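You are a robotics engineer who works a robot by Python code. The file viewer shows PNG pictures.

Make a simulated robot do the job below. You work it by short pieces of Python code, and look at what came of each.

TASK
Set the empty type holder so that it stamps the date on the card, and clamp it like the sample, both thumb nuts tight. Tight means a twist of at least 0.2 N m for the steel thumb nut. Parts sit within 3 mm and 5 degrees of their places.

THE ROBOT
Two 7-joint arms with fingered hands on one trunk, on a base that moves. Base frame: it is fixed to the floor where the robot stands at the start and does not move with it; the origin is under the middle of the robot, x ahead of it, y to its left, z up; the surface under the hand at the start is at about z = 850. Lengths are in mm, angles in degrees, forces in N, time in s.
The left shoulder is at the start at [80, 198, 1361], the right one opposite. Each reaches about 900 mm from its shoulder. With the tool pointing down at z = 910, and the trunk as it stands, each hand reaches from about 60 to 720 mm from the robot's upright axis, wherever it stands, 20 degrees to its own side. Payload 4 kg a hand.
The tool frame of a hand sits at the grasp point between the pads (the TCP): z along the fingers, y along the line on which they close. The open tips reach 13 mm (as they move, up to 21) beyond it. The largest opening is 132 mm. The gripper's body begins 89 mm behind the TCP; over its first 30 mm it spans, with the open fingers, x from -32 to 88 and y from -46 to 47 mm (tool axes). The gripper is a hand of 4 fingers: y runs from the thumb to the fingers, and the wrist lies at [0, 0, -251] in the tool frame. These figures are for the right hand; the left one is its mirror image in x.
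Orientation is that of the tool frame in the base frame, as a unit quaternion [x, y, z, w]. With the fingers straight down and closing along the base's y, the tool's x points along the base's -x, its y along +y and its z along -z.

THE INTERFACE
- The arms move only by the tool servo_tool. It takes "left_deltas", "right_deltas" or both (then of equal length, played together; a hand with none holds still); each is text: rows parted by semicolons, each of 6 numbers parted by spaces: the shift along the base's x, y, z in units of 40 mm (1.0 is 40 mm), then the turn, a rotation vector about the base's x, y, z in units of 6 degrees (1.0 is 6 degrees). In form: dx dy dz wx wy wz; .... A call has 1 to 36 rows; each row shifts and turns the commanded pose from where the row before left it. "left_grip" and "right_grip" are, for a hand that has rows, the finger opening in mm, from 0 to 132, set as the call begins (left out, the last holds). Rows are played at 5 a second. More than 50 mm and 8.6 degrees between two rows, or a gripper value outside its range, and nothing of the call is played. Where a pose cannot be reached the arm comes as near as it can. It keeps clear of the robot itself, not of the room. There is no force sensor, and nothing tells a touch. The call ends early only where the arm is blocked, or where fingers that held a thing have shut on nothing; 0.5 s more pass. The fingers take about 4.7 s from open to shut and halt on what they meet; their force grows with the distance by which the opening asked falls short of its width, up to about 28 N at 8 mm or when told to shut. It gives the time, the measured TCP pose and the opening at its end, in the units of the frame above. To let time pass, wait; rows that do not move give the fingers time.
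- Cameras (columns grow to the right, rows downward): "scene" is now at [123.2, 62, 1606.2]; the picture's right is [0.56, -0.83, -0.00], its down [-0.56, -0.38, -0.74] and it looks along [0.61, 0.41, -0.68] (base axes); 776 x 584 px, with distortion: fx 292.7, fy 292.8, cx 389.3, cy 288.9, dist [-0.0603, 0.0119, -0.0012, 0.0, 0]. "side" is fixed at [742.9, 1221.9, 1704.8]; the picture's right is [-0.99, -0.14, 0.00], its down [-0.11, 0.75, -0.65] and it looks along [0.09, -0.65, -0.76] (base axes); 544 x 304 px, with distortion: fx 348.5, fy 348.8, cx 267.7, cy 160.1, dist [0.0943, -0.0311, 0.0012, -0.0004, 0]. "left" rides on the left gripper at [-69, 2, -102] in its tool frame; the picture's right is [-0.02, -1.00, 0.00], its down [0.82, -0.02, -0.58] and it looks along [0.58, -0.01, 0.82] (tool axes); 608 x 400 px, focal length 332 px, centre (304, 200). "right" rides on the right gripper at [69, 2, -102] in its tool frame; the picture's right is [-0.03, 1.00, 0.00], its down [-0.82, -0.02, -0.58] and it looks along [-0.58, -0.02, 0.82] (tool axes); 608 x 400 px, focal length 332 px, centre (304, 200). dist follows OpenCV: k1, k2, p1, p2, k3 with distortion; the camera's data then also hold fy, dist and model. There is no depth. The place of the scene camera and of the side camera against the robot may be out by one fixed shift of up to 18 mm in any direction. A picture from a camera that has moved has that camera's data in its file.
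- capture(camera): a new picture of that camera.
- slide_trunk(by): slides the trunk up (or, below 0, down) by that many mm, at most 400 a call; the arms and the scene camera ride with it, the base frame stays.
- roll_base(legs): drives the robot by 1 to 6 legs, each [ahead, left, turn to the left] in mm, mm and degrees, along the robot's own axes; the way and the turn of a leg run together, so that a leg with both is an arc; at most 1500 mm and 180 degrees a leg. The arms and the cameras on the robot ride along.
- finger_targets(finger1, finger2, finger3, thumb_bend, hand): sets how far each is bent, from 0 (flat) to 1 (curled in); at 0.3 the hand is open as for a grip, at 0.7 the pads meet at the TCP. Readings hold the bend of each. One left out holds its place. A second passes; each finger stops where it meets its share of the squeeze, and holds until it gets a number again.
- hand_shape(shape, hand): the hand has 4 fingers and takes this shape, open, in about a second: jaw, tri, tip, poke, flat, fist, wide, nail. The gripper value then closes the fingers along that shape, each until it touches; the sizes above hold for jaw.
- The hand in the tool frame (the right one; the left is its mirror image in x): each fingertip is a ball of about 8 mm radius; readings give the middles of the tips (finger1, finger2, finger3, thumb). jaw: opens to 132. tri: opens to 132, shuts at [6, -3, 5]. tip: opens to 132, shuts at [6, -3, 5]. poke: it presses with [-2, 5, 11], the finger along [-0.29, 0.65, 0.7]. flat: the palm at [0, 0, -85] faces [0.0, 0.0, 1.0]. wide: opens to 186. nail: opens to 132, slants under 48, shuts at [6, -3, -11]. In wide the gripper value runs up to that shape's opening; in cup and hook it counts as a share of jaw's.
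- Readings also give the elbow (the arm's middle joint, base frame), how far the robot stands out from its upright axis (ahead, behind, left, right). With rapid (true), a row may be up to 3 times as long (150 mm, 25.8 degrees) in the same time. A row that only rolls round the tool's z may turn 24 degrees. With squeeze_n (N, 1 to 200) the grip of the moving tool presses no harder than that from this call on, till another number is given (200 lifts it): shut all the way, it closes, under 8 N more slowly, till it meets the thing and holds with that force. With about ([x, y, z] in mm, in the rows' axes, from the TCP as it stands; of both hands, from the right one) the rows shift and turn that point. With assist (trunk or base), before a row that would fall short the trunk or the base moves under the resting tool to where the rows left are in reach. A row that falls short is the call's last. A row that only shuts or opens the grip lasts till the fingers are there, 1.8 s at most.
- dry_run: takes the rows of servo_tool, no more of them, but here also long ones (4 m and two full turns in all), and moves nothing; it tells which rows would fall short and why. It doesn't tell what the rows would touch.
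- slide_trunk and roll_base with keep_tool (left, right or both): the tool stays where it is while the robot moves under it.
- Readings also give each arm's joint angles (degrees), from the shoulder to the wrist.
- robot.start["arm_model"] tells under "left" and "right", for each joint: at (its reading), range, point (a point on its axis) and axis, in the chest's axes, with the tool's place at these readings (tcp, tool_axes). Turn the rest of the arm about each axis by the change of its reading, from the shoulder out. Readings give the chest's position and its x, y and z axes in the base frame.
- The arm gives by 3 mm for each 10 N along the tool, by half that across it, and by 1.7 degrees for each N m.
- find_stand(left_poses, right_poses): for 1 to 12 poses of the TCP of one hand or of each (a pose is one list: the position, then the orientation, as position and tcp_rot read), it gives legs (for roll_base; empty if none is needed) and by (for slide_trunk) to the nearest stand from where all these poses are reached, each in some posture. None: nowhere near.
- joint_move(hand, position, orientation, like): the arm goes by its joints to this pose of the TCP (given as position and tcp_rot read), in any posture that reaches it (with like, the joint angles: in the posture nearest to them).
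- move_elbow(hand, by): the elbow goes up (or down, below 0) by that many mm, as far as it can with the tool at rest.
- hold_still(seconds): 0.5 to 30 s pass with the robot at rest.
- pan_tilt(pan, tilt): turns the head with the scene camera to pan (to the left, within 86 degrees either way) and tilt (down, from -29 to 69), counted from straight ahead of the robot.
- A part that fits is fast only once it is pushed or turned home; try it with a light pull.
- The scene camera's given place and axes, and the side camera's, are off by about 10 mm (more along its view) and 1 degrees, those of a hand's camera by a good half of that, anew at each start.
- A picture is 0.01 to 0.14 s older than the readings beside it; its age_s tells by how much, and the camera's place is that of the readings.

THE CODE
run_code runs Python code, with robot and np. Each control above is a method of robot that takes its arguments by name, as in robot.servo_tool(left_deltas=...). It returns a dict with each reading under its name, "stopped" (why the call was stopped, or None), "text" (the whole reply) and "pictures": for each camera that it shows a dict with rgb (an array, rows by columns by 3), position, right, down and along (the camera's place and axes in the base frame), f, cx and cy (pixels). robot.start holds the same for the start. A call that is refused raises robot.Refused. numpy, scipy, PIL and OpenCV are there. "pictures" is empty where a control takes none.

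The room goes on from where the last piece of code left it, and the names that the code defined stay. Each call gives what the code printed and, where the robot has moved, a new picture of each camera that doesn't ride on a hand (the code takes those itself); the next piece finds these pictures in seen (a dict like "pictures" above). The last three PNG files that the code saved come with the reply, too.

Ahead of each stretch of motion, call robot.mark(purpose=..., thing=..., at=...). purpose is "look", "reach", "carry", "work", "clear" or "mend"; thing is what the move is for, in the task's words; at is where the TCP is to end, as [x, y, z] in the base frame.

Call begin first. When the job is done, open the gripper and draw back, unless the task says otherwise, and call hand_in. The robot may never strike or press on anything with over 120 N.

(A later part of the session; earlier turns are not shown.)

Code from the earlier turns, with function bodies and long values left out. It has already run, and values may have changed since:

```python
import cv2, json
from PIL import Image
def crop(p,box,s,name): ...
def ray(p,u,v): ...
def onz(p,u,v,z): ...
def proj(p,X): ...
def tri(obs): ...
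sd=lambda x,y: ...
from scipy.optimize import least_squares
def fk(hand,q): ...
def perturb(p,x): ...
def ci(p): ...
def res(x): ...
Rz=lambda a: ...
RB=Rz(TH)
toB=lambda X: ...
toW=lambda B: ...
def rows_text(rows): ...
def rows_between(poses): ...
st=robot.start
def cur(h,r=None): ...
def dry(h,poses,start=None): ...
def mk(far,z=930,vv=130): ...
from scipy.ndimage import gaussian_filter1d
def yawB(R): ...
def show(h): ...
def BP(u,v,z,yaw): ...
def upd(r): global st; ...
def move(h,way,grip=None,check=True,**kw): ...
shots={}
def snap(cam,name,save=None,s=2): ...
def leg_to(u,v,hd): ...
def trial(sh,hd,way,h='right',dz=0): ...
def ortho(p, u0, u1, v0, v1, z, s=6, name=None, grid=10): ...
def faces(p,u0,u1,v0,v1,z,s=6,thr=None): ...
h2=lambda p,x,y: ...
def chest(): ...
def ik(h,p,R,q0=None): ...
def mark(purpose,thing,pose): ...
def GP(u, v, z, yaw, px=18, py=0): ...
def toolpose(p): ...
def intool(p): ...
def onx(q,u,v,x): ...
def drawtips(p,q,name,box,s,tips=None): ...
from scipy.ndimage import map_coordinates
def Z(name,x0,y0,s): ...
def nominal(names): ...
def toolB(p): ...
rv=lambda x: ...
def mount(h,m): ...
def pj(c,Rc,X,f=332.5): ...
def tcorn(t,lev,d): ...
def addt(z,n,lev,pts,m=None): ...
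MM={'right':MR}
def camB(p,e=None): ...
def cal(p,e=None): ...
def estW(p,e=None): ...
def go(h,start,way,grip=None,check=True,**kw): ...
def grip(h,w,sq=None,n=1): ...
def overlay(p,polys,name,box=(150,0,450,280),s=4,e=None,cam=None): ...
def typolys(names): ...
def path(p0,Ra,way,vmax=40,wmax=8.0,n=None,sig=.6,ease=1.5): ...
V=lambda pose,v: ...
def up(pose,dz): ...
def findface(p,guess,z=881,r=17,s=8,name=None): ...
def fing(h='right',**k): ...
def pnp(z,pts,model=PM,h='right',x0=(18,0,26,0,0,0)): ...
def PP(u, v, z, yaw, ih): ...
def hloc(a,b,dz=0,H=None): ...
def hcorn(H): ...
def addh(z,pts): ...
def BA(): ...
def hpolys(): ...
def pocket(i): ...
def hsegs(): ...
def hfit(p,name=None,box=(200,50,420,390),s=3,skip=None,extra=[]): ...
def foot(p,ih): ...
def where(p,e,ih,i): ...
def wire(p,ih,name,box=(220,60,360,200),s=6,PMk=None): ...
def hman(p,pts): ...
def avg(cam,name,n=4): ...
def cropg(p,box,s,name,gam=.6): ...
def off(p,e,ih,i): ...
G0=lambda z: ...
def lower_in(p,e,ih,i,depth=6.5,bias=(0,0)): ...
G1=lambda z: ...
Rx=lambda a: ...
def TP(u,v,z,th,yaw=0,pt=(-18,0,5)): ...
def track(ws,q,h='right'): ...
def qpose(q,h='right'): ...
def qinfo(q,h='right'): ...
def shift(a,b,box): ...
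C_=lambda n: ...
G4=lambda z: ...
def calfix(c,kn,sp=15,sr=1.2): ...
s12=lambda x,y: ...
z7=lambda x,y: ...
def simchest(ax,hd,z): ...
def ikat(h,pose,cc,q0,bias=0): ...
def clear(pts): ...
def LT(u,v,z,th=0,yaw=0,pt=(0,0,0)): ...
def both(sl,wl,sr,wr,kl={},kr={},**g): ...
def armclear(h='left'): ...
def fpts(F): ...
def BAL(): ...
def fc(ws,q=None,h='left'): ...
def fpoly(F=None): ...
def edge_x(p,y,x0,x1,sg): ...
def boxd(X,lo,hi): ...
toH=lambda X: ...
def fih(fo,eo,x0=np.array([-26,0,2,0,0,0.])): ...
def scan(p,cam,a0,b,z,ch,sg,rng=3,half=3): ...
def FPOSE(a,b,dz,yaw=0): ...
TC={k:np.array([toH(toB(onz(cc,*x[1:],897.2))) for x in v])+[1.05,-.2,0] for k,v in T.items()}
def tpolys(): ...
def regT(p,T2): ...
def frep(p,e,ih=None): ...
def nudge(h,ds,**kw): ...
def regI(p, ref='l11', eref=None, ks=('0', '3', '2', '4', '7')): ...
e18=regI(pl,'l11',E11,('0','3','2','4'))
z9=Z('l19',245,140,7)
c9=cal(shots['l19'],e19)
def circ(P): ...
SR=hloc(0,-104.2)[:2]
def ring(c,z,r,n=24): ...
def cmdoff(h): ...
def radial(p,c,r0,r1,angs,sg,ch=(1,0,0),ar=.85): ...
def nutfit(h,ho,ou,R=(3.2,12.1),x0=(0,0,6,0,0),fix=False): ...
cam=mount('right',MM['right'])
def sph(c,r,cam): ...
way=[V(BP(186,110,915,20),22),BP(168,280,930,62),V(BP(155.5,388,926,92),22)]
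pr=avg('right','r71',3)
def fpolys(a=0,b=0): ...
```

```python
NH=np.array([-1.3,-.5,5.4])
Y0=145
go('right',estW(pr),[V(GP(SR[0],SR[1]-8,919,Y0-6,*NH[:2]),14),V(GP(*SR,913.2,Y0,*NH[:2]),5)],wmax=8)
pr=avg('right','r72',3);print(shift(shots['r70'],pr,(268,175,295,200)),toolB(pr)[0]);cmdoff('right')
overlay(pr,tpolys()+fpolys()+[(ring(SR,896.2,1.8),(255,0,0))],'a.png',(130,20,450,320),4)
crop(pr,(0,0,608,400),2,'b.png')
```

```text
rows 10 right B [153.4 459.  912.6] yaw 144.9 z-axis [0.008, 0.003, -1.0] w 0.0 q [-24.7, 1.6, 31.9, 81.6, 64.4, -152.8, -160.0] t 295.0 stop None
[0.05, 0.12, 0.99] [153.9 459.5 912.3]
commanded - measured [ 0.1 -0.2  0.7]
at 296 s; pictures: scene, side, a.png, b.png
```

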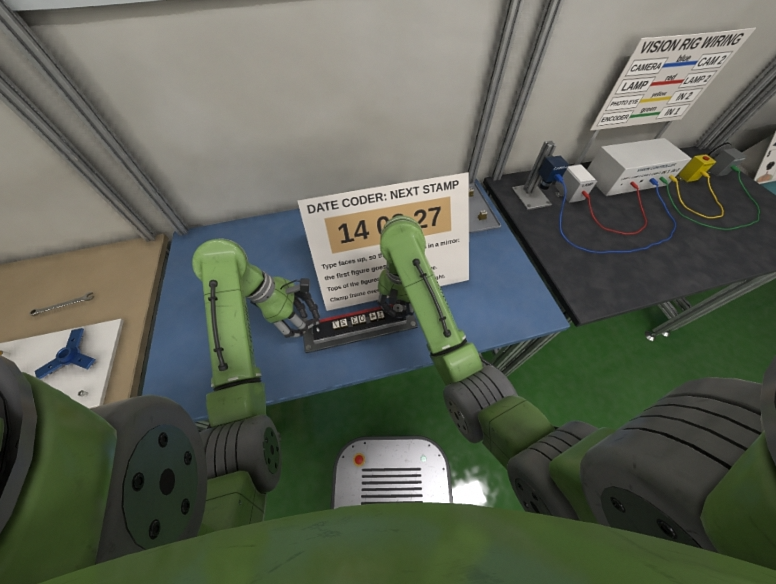

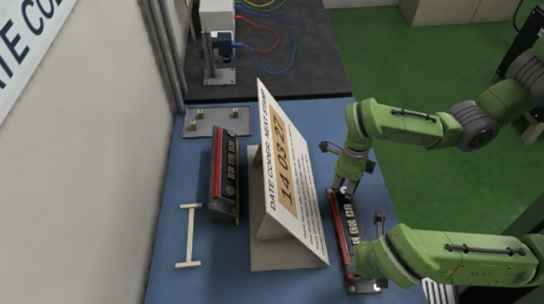

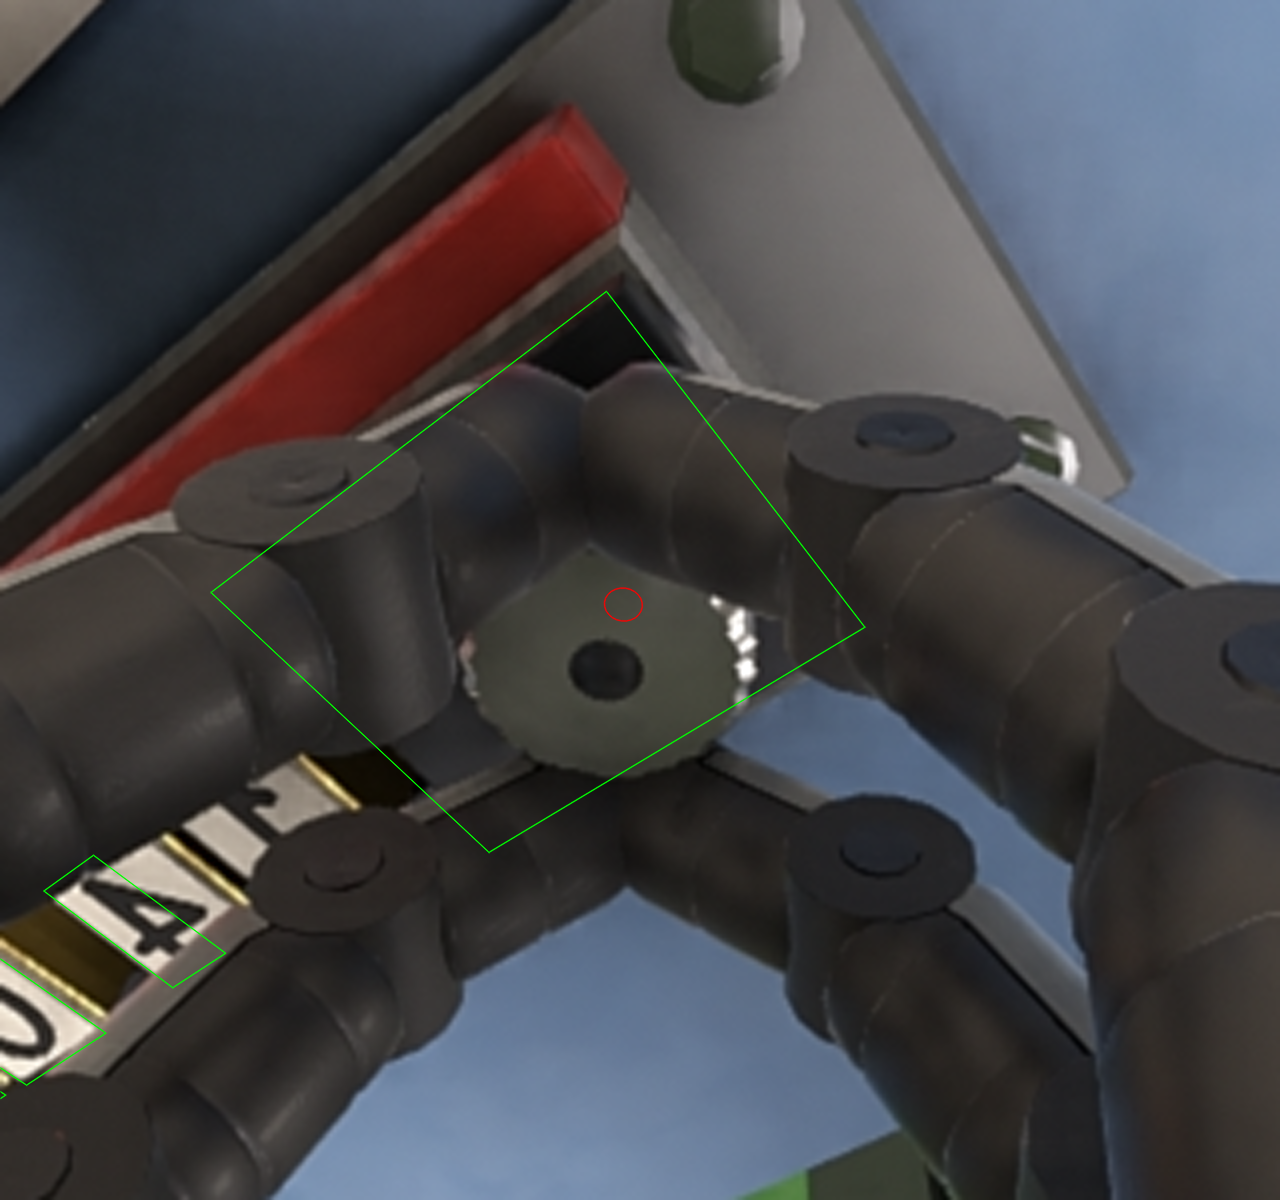

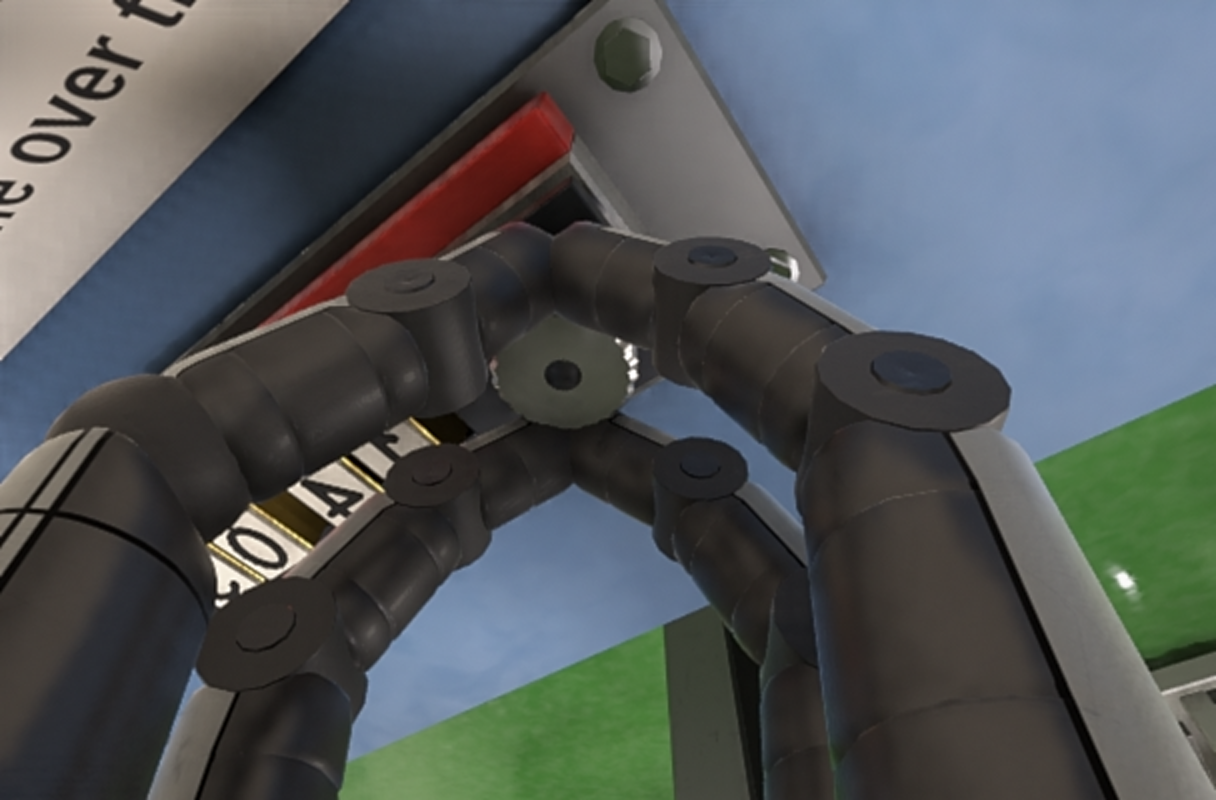

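```python
cropg(pr,(235,35,335,125),11,'a.png',.5)
z=Z('r71',200,190,5);c=cal(shots['r71']);cam=camB(shots['r71'])
print('stud',toH(toB(onz(c,*z(478,430)[1:],896.2))),'red end',toH(toB(onz(c,*z(235,99)[1:],874))))
for b in(-90,-75,-50): print(b,scan(shots['r71'],cam,33,b,877.4,(1,0,-1),-1),scan(shots['r71'],cam,23,b,877.4,(1,-1,0),1),scan(shots['r71'],cam,21.5,b,884.9,(0,1,0),1),scan(shots['r71'],cam,-22,b,884.9,(1,1,1),-1))
cam=camB(pr)
for b in(-112,-100,-90): print(b,scan(pr,cam,33,b,877.4,(1,0,-1),-1,5),scan(pr,cam,23,b,877.4,(1,-1,0),1),scan(pr,cam,21.5,b,884.9,(1,1,1),1,half=1.5))
p=shots['l18'];cam=camB(p,e18)
for b in(90,110): print(b,scan(p,cam,33,b,877.4,(1,0,-1),-1),scan(p,cam,23,b,877.4,(1,-1,0),1),scan(p,cam,21.5,b,884.9,(1,0,0),1),scan(p,cam,-22,b,884.9,(1,1,1),-1))
print('red end left',toH(toB(onz(c9,*z9(80,883)[1:],877.4))))
```

```text
stud [  -0.1 -103.1   18.8] red end [  26.6 -130.8   -3.4]
-90 (30.7, 4.52) (23.9, 4.11) (21.1, 5.21) (-24.0, 10.84)
-75 (33.6, 6.75) (23.8, 4.28) (21.1, 4.9) (-22.5, 21.95)
-50 (33.5, 7.08) (24.0, 4.72) (21.1, 3.15) (-22.5, 23.56)
-112 (35.9, 4.37) (25.0, 3.14) (21.1, 6.88)
-100 (35.9, 3.38) (25.0, 3.17) (22.5, 28.15)
-90 (35.9, 4.34) (25.0, 3.18) (24.1, 6.89)
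90 (33.4, 5.73) (23.8, 2.92) (21.5, 4.04) (-21.7, 23.3)
110 (33.3, 7.65) (23.8, 4.32) (21.7, 8.14) (-21.8, 19.51)
red end left [ 28.4 119.8  -0. ]
at 296 s; pictures: a.png
```

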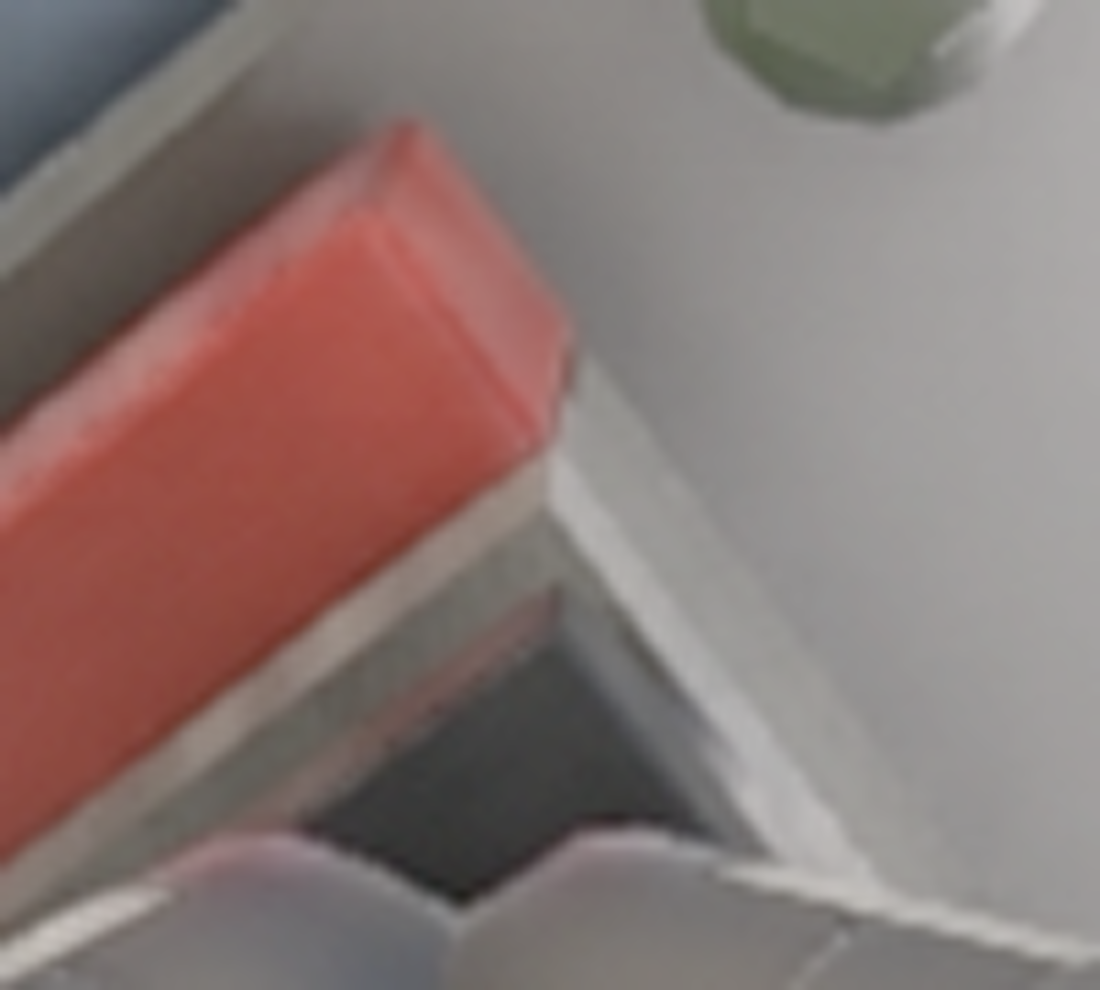

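```python
z=Z('r72',235,35,11);c=cal(pr)
fcn=toH(toB(onz(c,*z(555,643)[1:],884.9)));print('frame corner',fcn)
print('red',toH(toB(onz(c,*z(372,215)[1:],877.4))),toH(toB(onz(c,*z(545,445)[1:],877.4))),'body',toH(toB(onz(c,*z(549,500)[1:],877.4))))
z4=Z('r72',130,20,4)
print('1 edge',toH(toB(onz(c,*z4(330,783)[1:],896.6))),'0 corners',toH(toB(onz(c,*z4(107,1019)[1:],896.6))),TC['0'],'plate',toH(toB(onz(c,*z4(1126,490)[1:],855))))
print('front edge',[toH(toB(onz(c,*z4(*x)[1:],884.9))) for x in[(780,690),(745,712)]])
t,R=toolB(pr);print('nut bottom',toH(t+R@(NH+[0,0,8])),R[:,2])
```

```text
frame corner [  20.8 -119.6    7.5]
red [  33.9 -121.7   -0. ] [  24.8 -121.8   -0. ] body [  23.3 -120.8   -0. ]
1 edge [  1.4 -66.5  19.2] 0 corners [ -8.2 -19.3  19.2] [[  9.1 -17.9  19.8]
 [ -9.3 -18.   19.8]
 [  9.2  -2.4  19.8]
 [ -9.7  -2.5  19.8]] plate [ -40.9 -147.9  -22.4]
front edge [array([ -23.2, -106.9,    7.5]), array([ -23.4, -102.2,    7.5])]
nut bottom [   0.1 -103.1   21.5] [ 0.  0. -1.]
at 296 s; pictures: none, as the robot has not moved
```

```python
for k,p in shots.items():
    if k[0]=='r':
        px=pj(*camB(p),hloc(28,-120,0))[0];t=toolB(p)[0]
        if 0<px[0]<608 and 0<px[1]<400 and np.linalg.norm(t-hloc(28,-120,0))<260: print(k,t,round(yawB(estW(p)[1])),px)
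cropg(shots['r61'],(215,190,385,300),7,'a.png',.7);cropg(pr,(95,195,255,315),7,'b.png',.7)
```

```text
r12 [159.1 441.3 935.4] 120 [244.2 108.6]
r13 [159.1 441.3 935.4] 120 [244.2 108.6]
r14 [141.2 612.  906.5] -91 [350.4 355.3]
r15 [143.  604.  903.1] -91 [349.9 355.3]
r16 [143.2 602.5 894.2] -91 [354.2 366.3]
r17 [142.8 603.9 896.2] -91 [353.9 365.6]
r25 [153.4 552.4 904.8] -89 [341.7 324.7]
r26 [153.4 552.4 904.8] -89 [341.7 324.7]
r27 [154.5 553.1 903.6] -90 [344.5 338. ]
r28 [152.5 553.2 896. ] -90 [347.7 349.7]
r29 [152.2 553.3 895.6] -90 [348.4 350.5]
r33 [152.3 534.4 909.8] -87 [338.6 292.8]
r34 [152.5 536.1 895.2] -87 [340.3 316.4]
r35 [152.4 536.2 895.1] -87 [340.6 316.7]
r39 [170.7 504.1 908.1] 0 [148.4 176.2]
r40 [172.4 505.1 898.9] 0 [136.  184.3]
r41 [172.1 505.2 898.4] 0 [135.5 185.6]
r53 [ 75.2 420.7 901.1] -75 [574.3 237.9]
r54 [ 75.5 421.5 892.9] -75 [586.2 224.9]
r55 [ 75.5 421.4 890.3] -75 [590.7 220.2]
r56 [ 75.1 421.3 890. ] -75 [592.5 220.2]
r57 [ 74.3 411.9 898.2] -90 [600.9  68.5]
r59 [152.8 508.5 910. ] -91 [348.8 257.3]
r60 [153.4 506.9 895.8] -91 [350.6 276. ]
r61 [153.6 505.9 896.2] -91 [350.4 274. ]
r71 [155.4 387.2 925.7] 92 [245.  228.6]
r72 [153.9 459.5 912.3] 145 [275.   70.7]
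at 296 s; pictures: a.png, b.png
```

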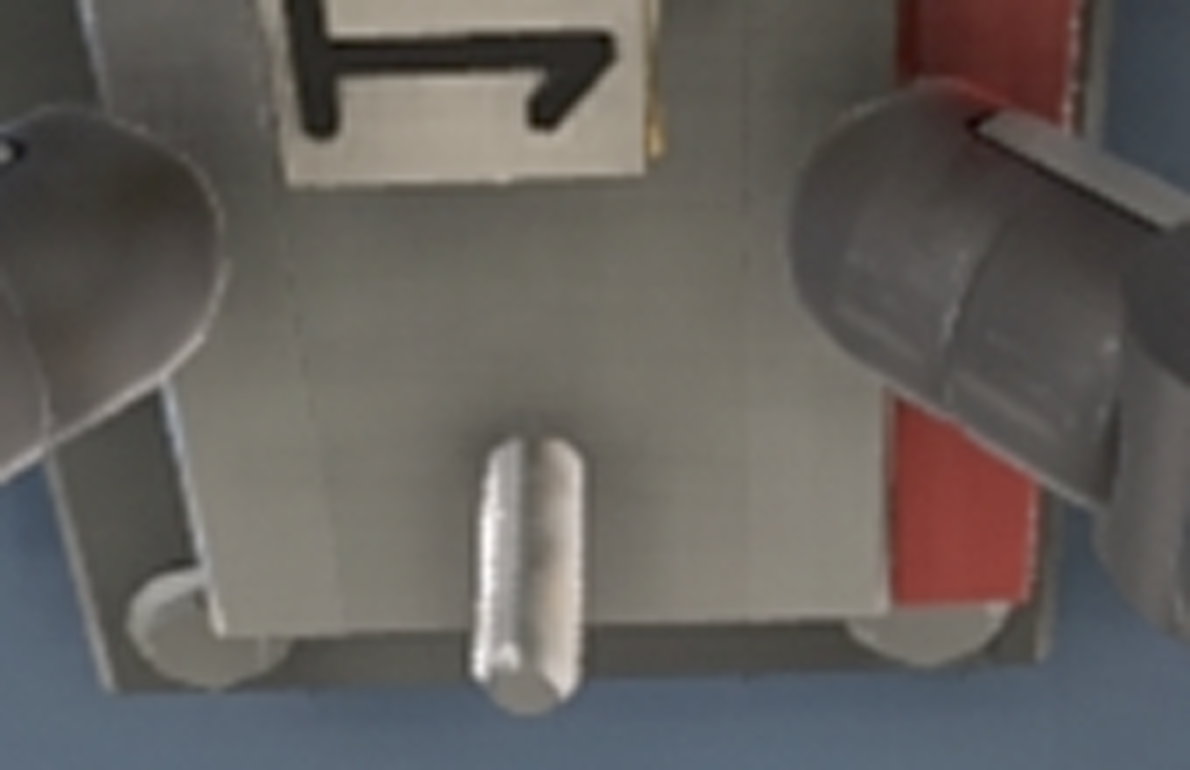

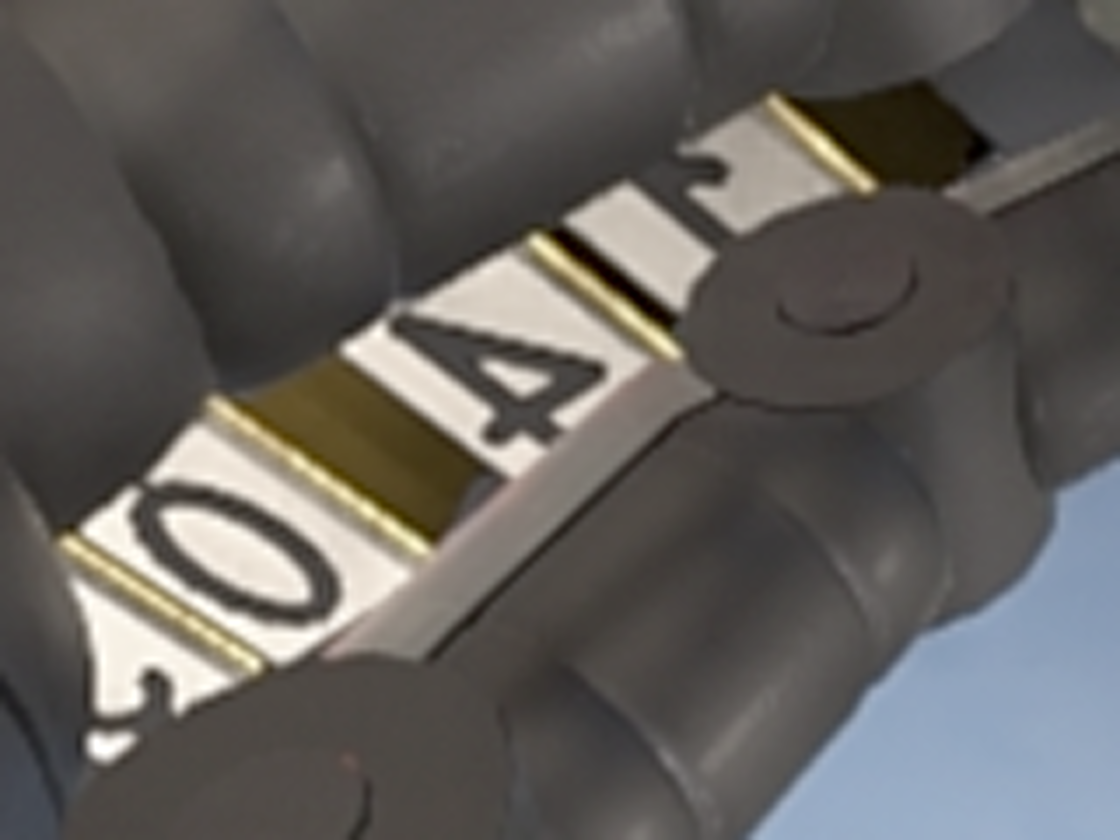

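```python
cropg(shots['r13'],(200,50,400,210),6,'a.png',.7);cropg(shots['r61'],(215,0,335,220),5,'b.png',.7);cropg(shots['r71'],(265,245,330,395),8,'c.png',.7)
```

```text
at 296 s; pictures: a.png, b.png, c.png
```

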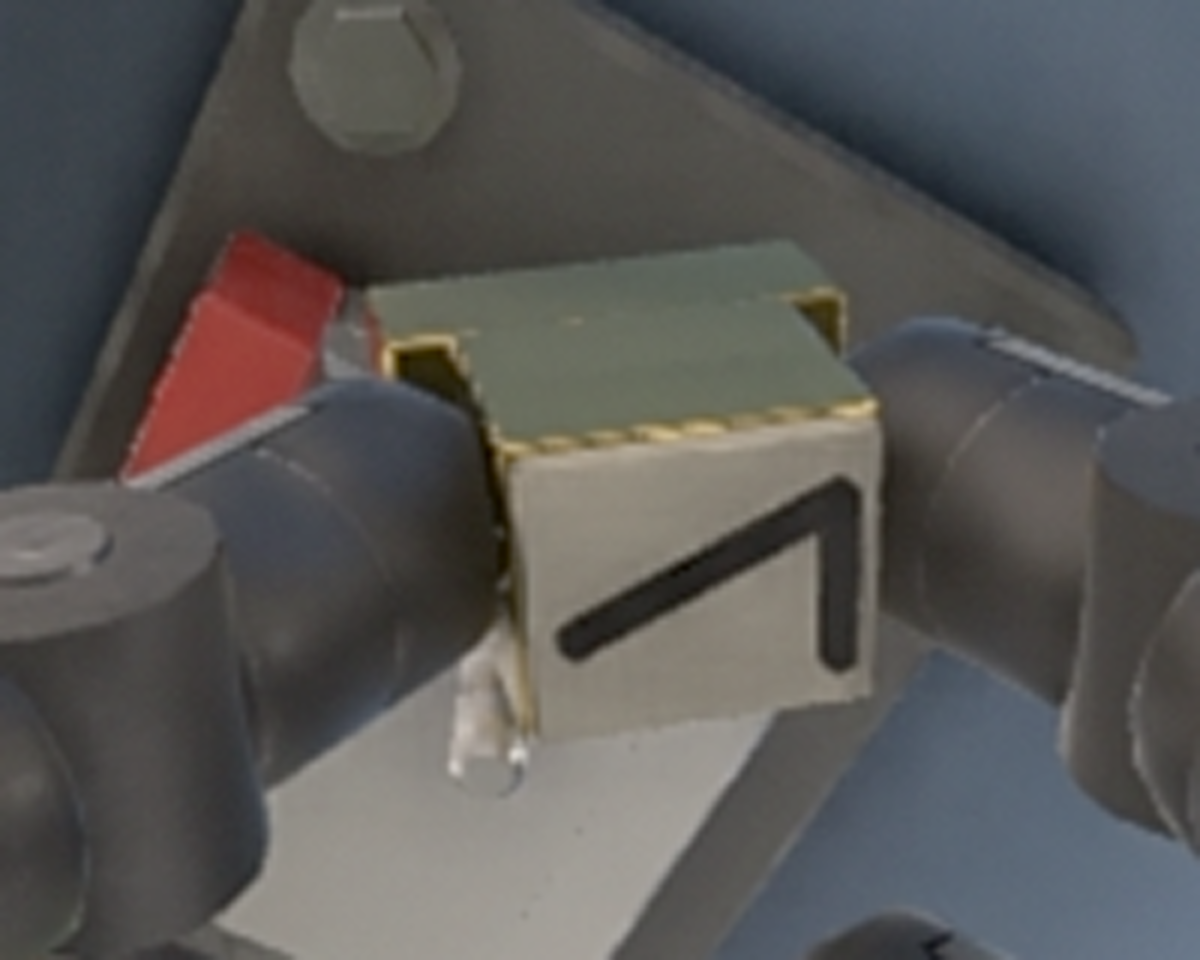

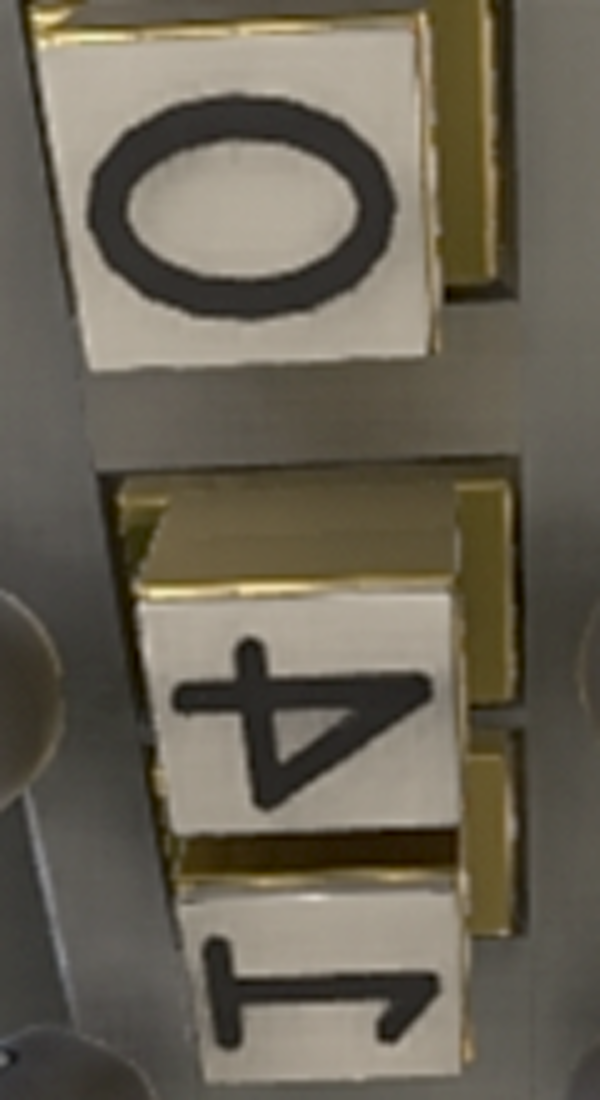

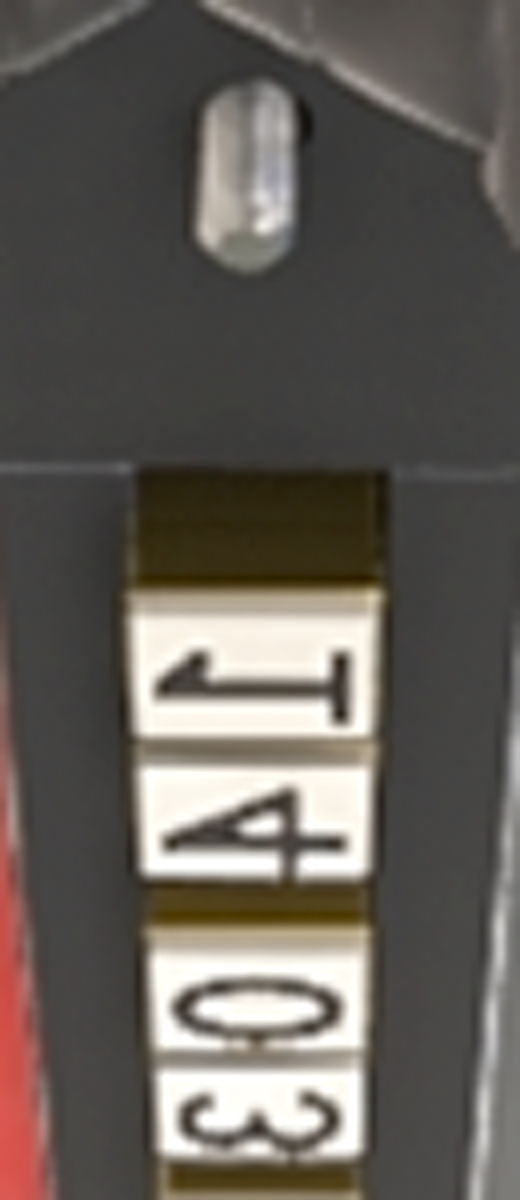

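```python
a61=Z('r61',215,190,7);b61=Z('r61',215,0,5);a13=Z('r13',200,50,6);a71=Z('r71',265,245,8);a72=Z('r72',235,35,11);b72=Z('r72',95,195,7);c72=Z('r72',130,20,4)
OB={'stud':[a61(527,692),a13(486,776),a71(246,254)],
 'ro':[a61(1023,599),a13(205,294),a72(374,207)],'ri':[a61(892,605),a13(322,350),a72(547,440)],
 'rob':[a13(240,229),a72(413,116)],'rib':[a13(346,284),a72(577,333)],
 'flag':[b61(390,1030),a71(197,661),b72(712,170)],'x4':[b61(254,694),a71(289,846),b72(521,415)],'p4':[b61(268,797),a71(291,797),b72(592,371)],'o':[b61(243,211),a71(257,1010),b72(237,551)],
 'wash':[a13(376,68),c72(736,37)]}
P0={'stud':(0,-104.2,18.8),'ro':(33.5,-119.7,0),'ri':(24,-119.7,0),'rob':(33.5,-119.7,-19),'rib':(24,-119.7,-19),'flag':(4,-61,21),'x4':(-3,-36,21),'p4':(-3,-43,21),'o':(0,-10,21),'wash':(31,-139,-18)}
def BAH(OB,P0,ties=(('ro','rob'),('ri','rib'))):
    names=sorted({o[0] for v in OB.values() for o in v});ks=list(P0);TB={n:toolB(shots[n]) for n in names};MT={n:mount(shots[n]['cam'],MM[shots[n]['cam']]) for n in names}
    def f(x):
        P={k:x[3*i:3*i+3] for i,k in enumerate(ks)};b=3*len(ks);r=list((P['stud']-P0['stud'])/.02);cam={}
        for i,n in enumerate(names):
            e=x[b+6*i:b+6*i+6];t,R=TB[n];R=rv(e[3:])@R;cam[n]=(t+e[:3]+R@MT[n][0],R@MT[n][1]);r+=list(e[:3]/2)+list(e[3:]/.2)
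        for a_,b_ in ties: r+=list((P[a_]-P[b_])[:2]/.3)
        for k in ks: r+=list((P[k]-P0[k])/4)
        for k,v in OB.items():
            for n,u,w in v: r+=list((pj(*cam[n],hloc(*P[k]))[0]-[u,w])/.4)
        return np.array(r)
    s=least_squares(f,np.r_[np.ravel([P0[k] for k in ks]),np.zeros(6*len(names))],loss='soft_l1',f_scale=2);x=s.x;sd=np.sqrt(np.diag(np.linalg.inv(s.jac.T@s.jac)));b=3*len(ks)
    print('rms %.2f'%np.sqrt(np.mean(s.fun**2)));P={k:x[3*i:3*i+3] for i,k in enumerate(ks)};print(P)
    E={n:x[b+6*i:b+6*i+6] for i,n in enumerate(names)}
    for i,n in enumerate(names): print(n,np.round(E[n],2).tolist(),sd[b+6*i:b+6*i+3])
    return P,E
PH,ER=BAH(OB,P0)
t,R=estW(pr,ER['r72']);print('nut bottom',toH(toB(t+R@(NH+[0,0,8]))),'tcp',toH(toB(t)),np.round(RB.T@R[:,2],4).tolist())
```

```text
rms 0.41
{'stud': array([   0. , -104.2,   18.8]), 'ro': array([  33.7, -121. ,   -2.1]), 'ri': array([  24.3, -121.1,   -2.2]), 'rob': array([  33.7, -120.9,  -18.9]), 'rib': array([  24.1, -121.1,  -18.5]), 'flag': array([  3.9, -60.3,  20. ]), 'x4': array([ -2.8, -35.2,  19.8]), 'p4': array([ -2.7, -42.1,  19.9]), 'o': array([-0.4, -8.9, 19.3]), 'wash': array([  28.8, -138.2,  -17.9])}
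r13 [-0.25, 0.71, -0.76, 0.01, 0.03, -0.09] [0.3 0.7 1.2]
r61 [0.29, 1.89, -0.55, 0.01, 0.0, -0.04] [0.2 1.1 0.9]
r71 [0.23, -0.6, -0.84, -0.02, -0.0, -0.01] [0.3 1.3 1.2]
r72 [-0.26, 0.35, -0.15, 0.01, -0.05, 0.15] [0.4 0.4 0.9]
nut bottom [  -0.1 -102.7   21.3] tcp [   0.5 -103.9   34.7] [0.0074, 0.0045, -1.0]
at 296 s; pictures: none, as the robot has not moved
```

```python
s0=estW(pr,ER['r72'])
go('right',s0,[V(GP(SR[0],SR[1]+.2,911.3,Y0,*NH[:2]),1.2),V(GP(SR[0],SR[1]+.2,906.6,Y0,*NH[:2]),1.2)],sig=.3,ease=1)
pr=avg('right','r73',3);print(shift(shots['r72'],pr,(268,175,295,200)),toolB(pr)[0],st['right_fingertips']);cmdoff('right')
def regF(p,q,eq,feats,hw=5,rng=5,th=.8,sr=.06):
    cq=cal(q,eq);cp=cal(p);obs=[]
    for X in feats:
        X=hloc(*X)
        A=ortho(cq,X[0]-hw,X[0]+hw,X[1]-hw,X[1]+hw,X[2],8).astype(np.float32);B=ortho(cp,X[0]-hw-rng,X[0]+hw+rng,X[1]-hw-rng,X[1]+hw+rng,X[2],8).astype(np.float32)
        r=cv2.matchTemplate(B,A,cv2.TM_CCOEFF_NORMED);iy,ix=np.unravel_index(r.argmax(),r.shape)
        if r.max()>th: obs.append((X,pj(*camB(p),X+[-(iy-8*rng)/8,-(ix-8*rng)/8,0])[0]))
    f=lambda e:np.concatenate([e[:3]/2,(e[3:]-eq[3:])/sr]+[(pj(*camB(p,e),X)[0]-px)/.3 for X,px in obs])
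    s=least_squares(f,np.zeros(6),loss='soft_l1');print(len(obs),np.round(s.x,2).tolist(),'rms %.2f'%np.sqrt(np.mean(s.fun**2)),'tcp',np.round(toH(toB(estW(p,s.x)[0])),2).tolist());return s.x
FE=[PH[k] for k in('ri','wash','x4','o','rob')]+[(-40,-147,-19)]
e73=regF(pr,shots['r72'],ER['r72'],FE)
cropg(pr,(236,140,330,225),10,'a.png',.6)
```

```text
rows 7 right B [152.7 458.3 908.7] yaw 144.9 z-axis [0.0, -0.004, -1.0] w 0.0 q [-24.8, 2.2, 30.6, 81.6, 63.0, -151.7, -161.0] t 299.7 stop None
[0.24, -0.0, 0.96] [153.6 459.2 908.2] [[17.8, 4.7, 4.1], [-17.7, 4.6, 4.5], [-17.7, -4.9, 4.4], [18.4, -6.7, 4.8]]
commanded - measured [ 0.8 -1.  -1.2]
6 [0.07, -0.06, -1.6, -0.0, -0.05, 0.17] rms 4.56 tcp [0.68, -104.67, 29.17]
at 301 s; pictures: scene, side, a.png
```

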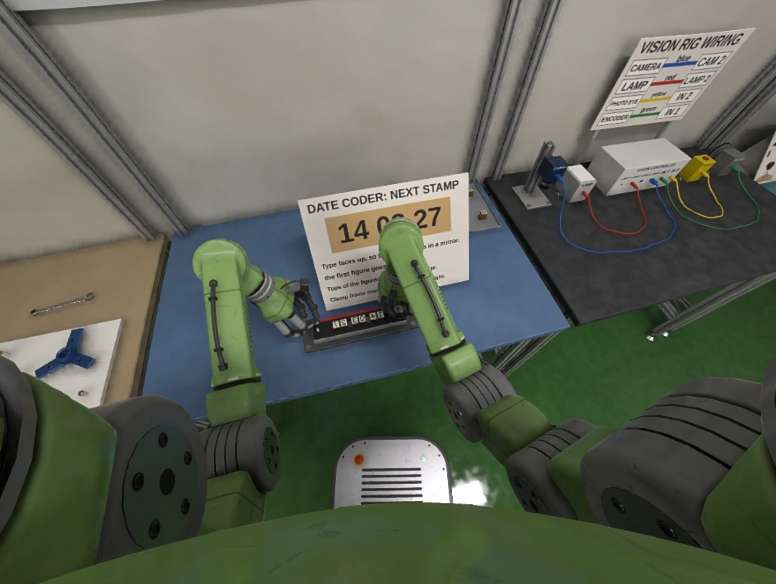

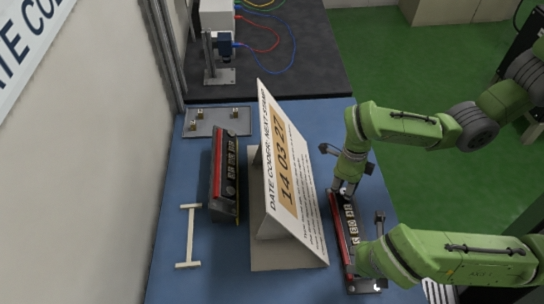

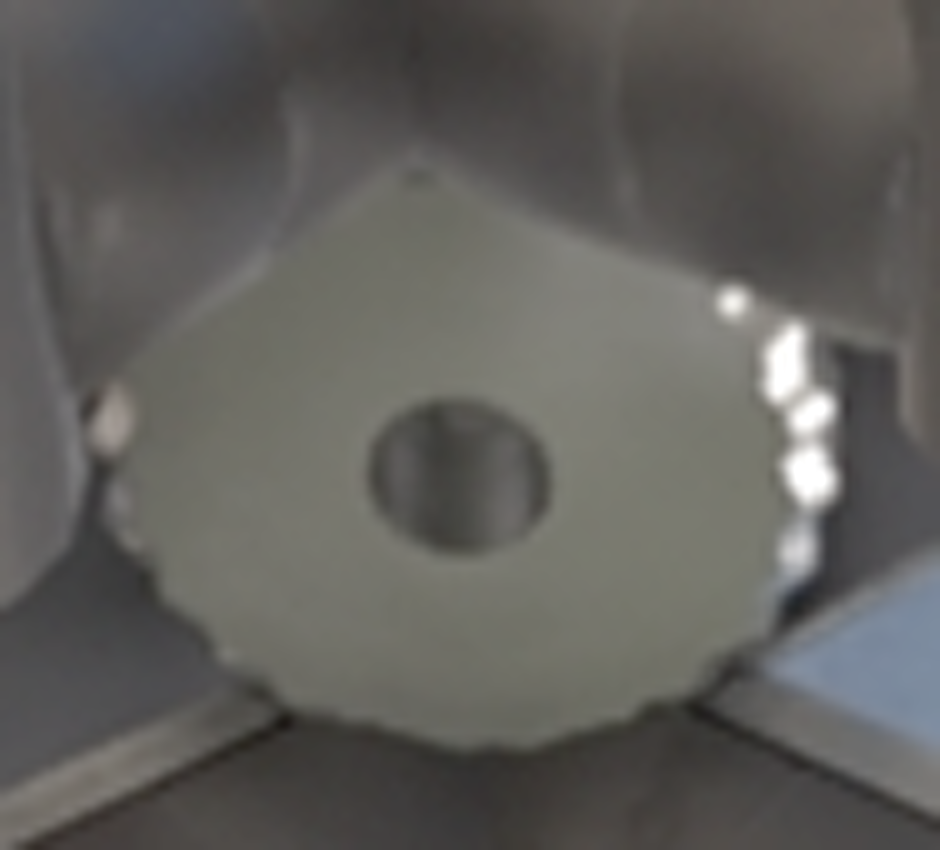

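```python
for k,X in zip(('ri','wash','x4','o','rob','plate'),FE): print(k,end=' ');regF(pr,shots['r72'],ER['r72'],[X])
def enh(ps,box,s,name):
    x0,y0,x1,y1=box;ims=[]
    for p in ps:
        a=p['rgb'][y0:y1,x0:x1].astype(float);a=(a-a.min())/(np.percentile(a,98)-a.min());ims.append(cv2.resize((255*a.clip(0,1)**.8).astype(np.uint8),None,fx=s,fy=s,interpolation=cv2.INTER_CUBIC))
    Image.fromarray(np.hstack(ims)).save(name)
enh([shots['r71'],shots['r72'],pr],(267,173,296,202),16,'a.png')
crop(pr,(0,0,608,400),2,'b.png')
crop(seen['side'],(320,160,370,215),18,'c.png')
```

```text
ri 1 [0.4, -0.41, -0.15, 0.01, -0.05, 0.15] rms 0.11 tcp [1.01, -105.01, 30.62]
wash 1 [0.48, 0.05, -0.05, 0.01, -0.05, 0.15] rms 0.09 tcp [1.09, -104.55, 30.72]
x4 1 [0.22, -0.78, -1.0, 0.01, -0.05, 0.15] rms 0.23 tcp [0.84, -105.38, 29.78]
o 1 [0.25, -0.71, -1.16, 0.0, -0.05, 0.15] rms 0.24 tcp [0.87, -105.31, 29.62]
rob 1 [0.16, -0.33, -0.07, 0.01, -0.05, 0.15] rms 0.07 tcp [0.76, -104.94, 30.7]
plate 1 [-1.28, 1.22, 0.67, 0.01, -0.05, 0.15] rms 0.34 tcp [-0.69, -103.41, 31.44]
at 301 s; pictures: a.png, b.png, c.png
```

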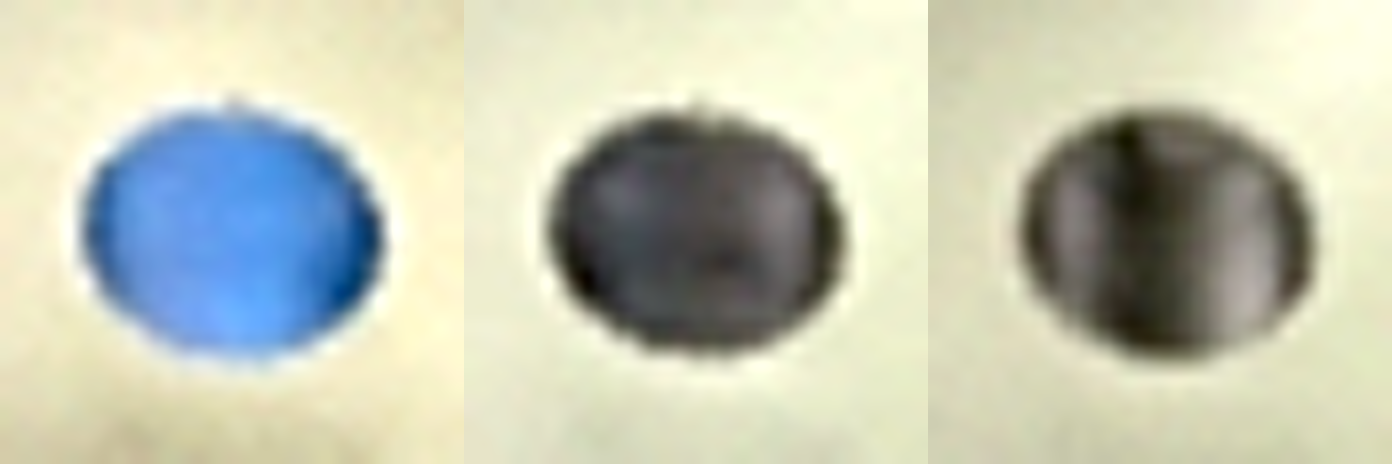

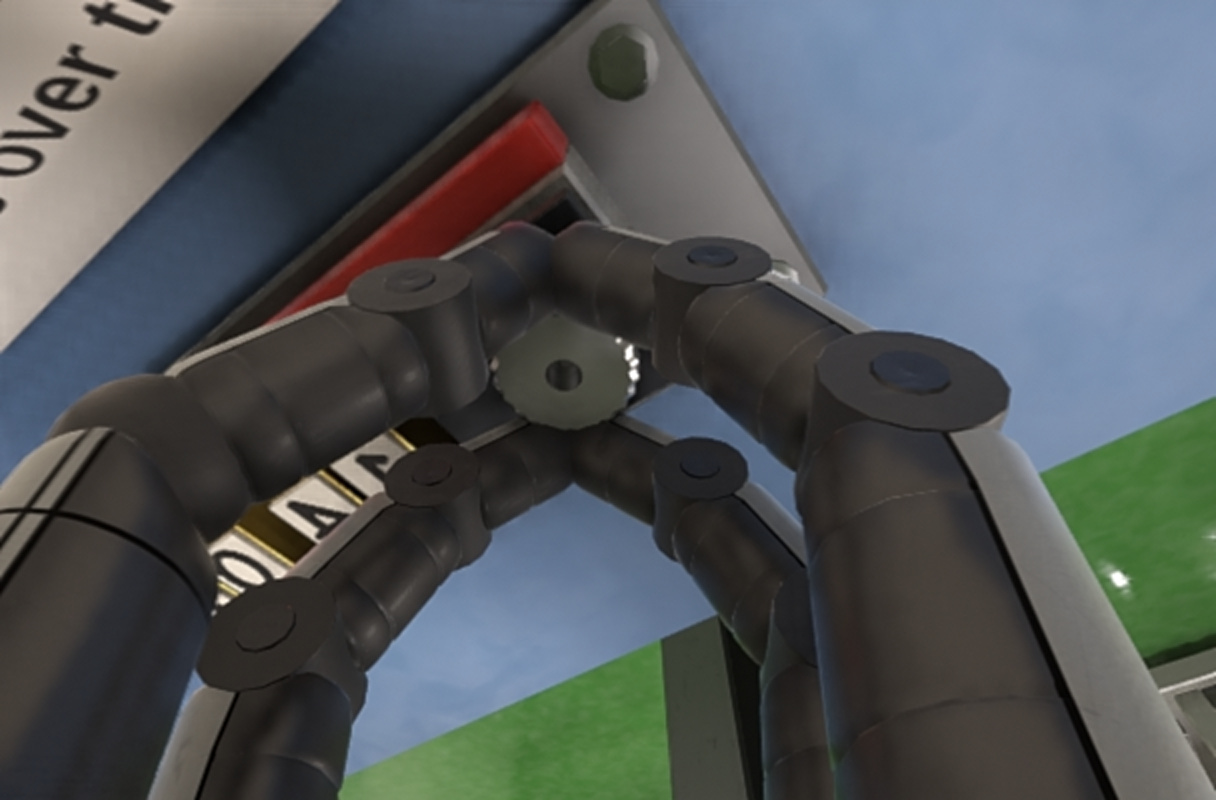

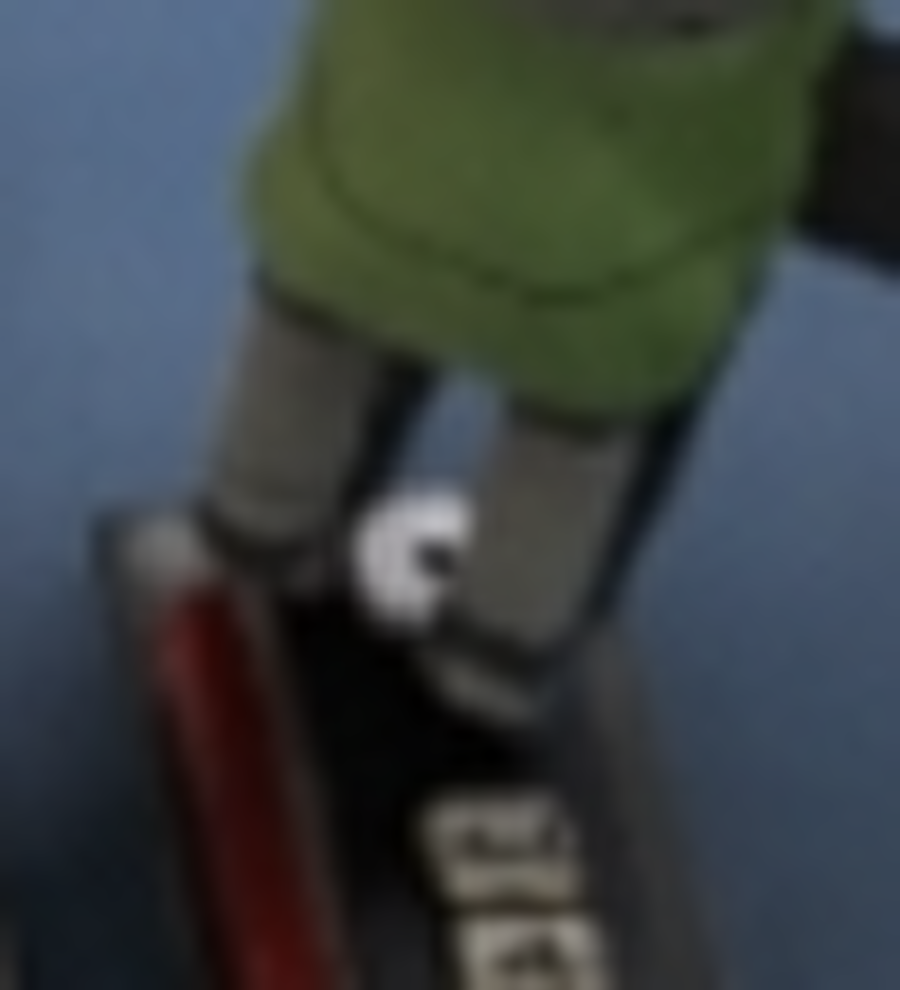

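```python
def roll_rows(h,ang,dz=0,pt=(0,0,0),w=23.5,dxy=(0,0),R=None):
    # ang>0: anticlockwise seen from above; the tool point pt stays in place
    R=cur(h)[1] if R is None else R;n=int(np.ceil(abs(ang)/w+1));s=np.ones(n);s[0]=s[-1]=.5;s/=s.sum();rows=[];pt=np.array(pt,float)
    for k in s:
        R2=Rz(ang*k)@R;d=R@pt-R2@pt+k*(RB@np.array([*dxy,dz]));rows.append([*(d/40),0,0,ang*k/6]);R=R2
    return rows
rows=roll_rows('right',-320,-1.5,(-.7,-.4,0),w=18)
print(len(rows),robot.dry_run(right_deltas=rows_text(rows))['text'])
mark('work','thumb nut at the right',BP(*SR,905,0))
try: upd(robot.servo_tool(right_deltas=rows_text(rows)))
except robot.Refused as ex:
    print('refused',ex);upd(robot.servo_tool(right_deltas=rows_text(rows),rapid=True))
show('right');cmdoff('right')
pr=avg('right','r74',3);print(shift(shots['r72'],pr,(268,175,295,200)),toH(toolB(pr)[0]),st['right_fingertips'])
enh([shots['r73'],pr],(267,173,296,202),16,'a.png');crop(pr,(0,0,608,400),2,'b.png')
```

```text
19 every row is in reach
right fingertips at the last pose, as now bent (base frame): [[638.0, 640.0, 901.0], [604.0, 629.0, 901.0], [600.0, 639.0, 901.0], [636.0, 650.0, 901.0]]
right B [153.7 458.5 905.8] yaw -175.3 z-axis [0.004, -0.004, -1.0] w 0.0 q [-24.9, -18.4, 82.5, 33.3, 40.5, -119.9, 137.0] t 307.1 stop None
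commanded - measured [ 0.5 -0.9 -0.1]
[2.12, -1.02, 0.53] [   0.8 -105.1   28.4] [[17.7, 1.6, 2.6], [-17.7, 2.0, 4.3], [-18.6, -3.8, 5.2], [19.1, -6.7, 4.5]]
at 308 s; pictures: scene, side, a.png, b.png
```

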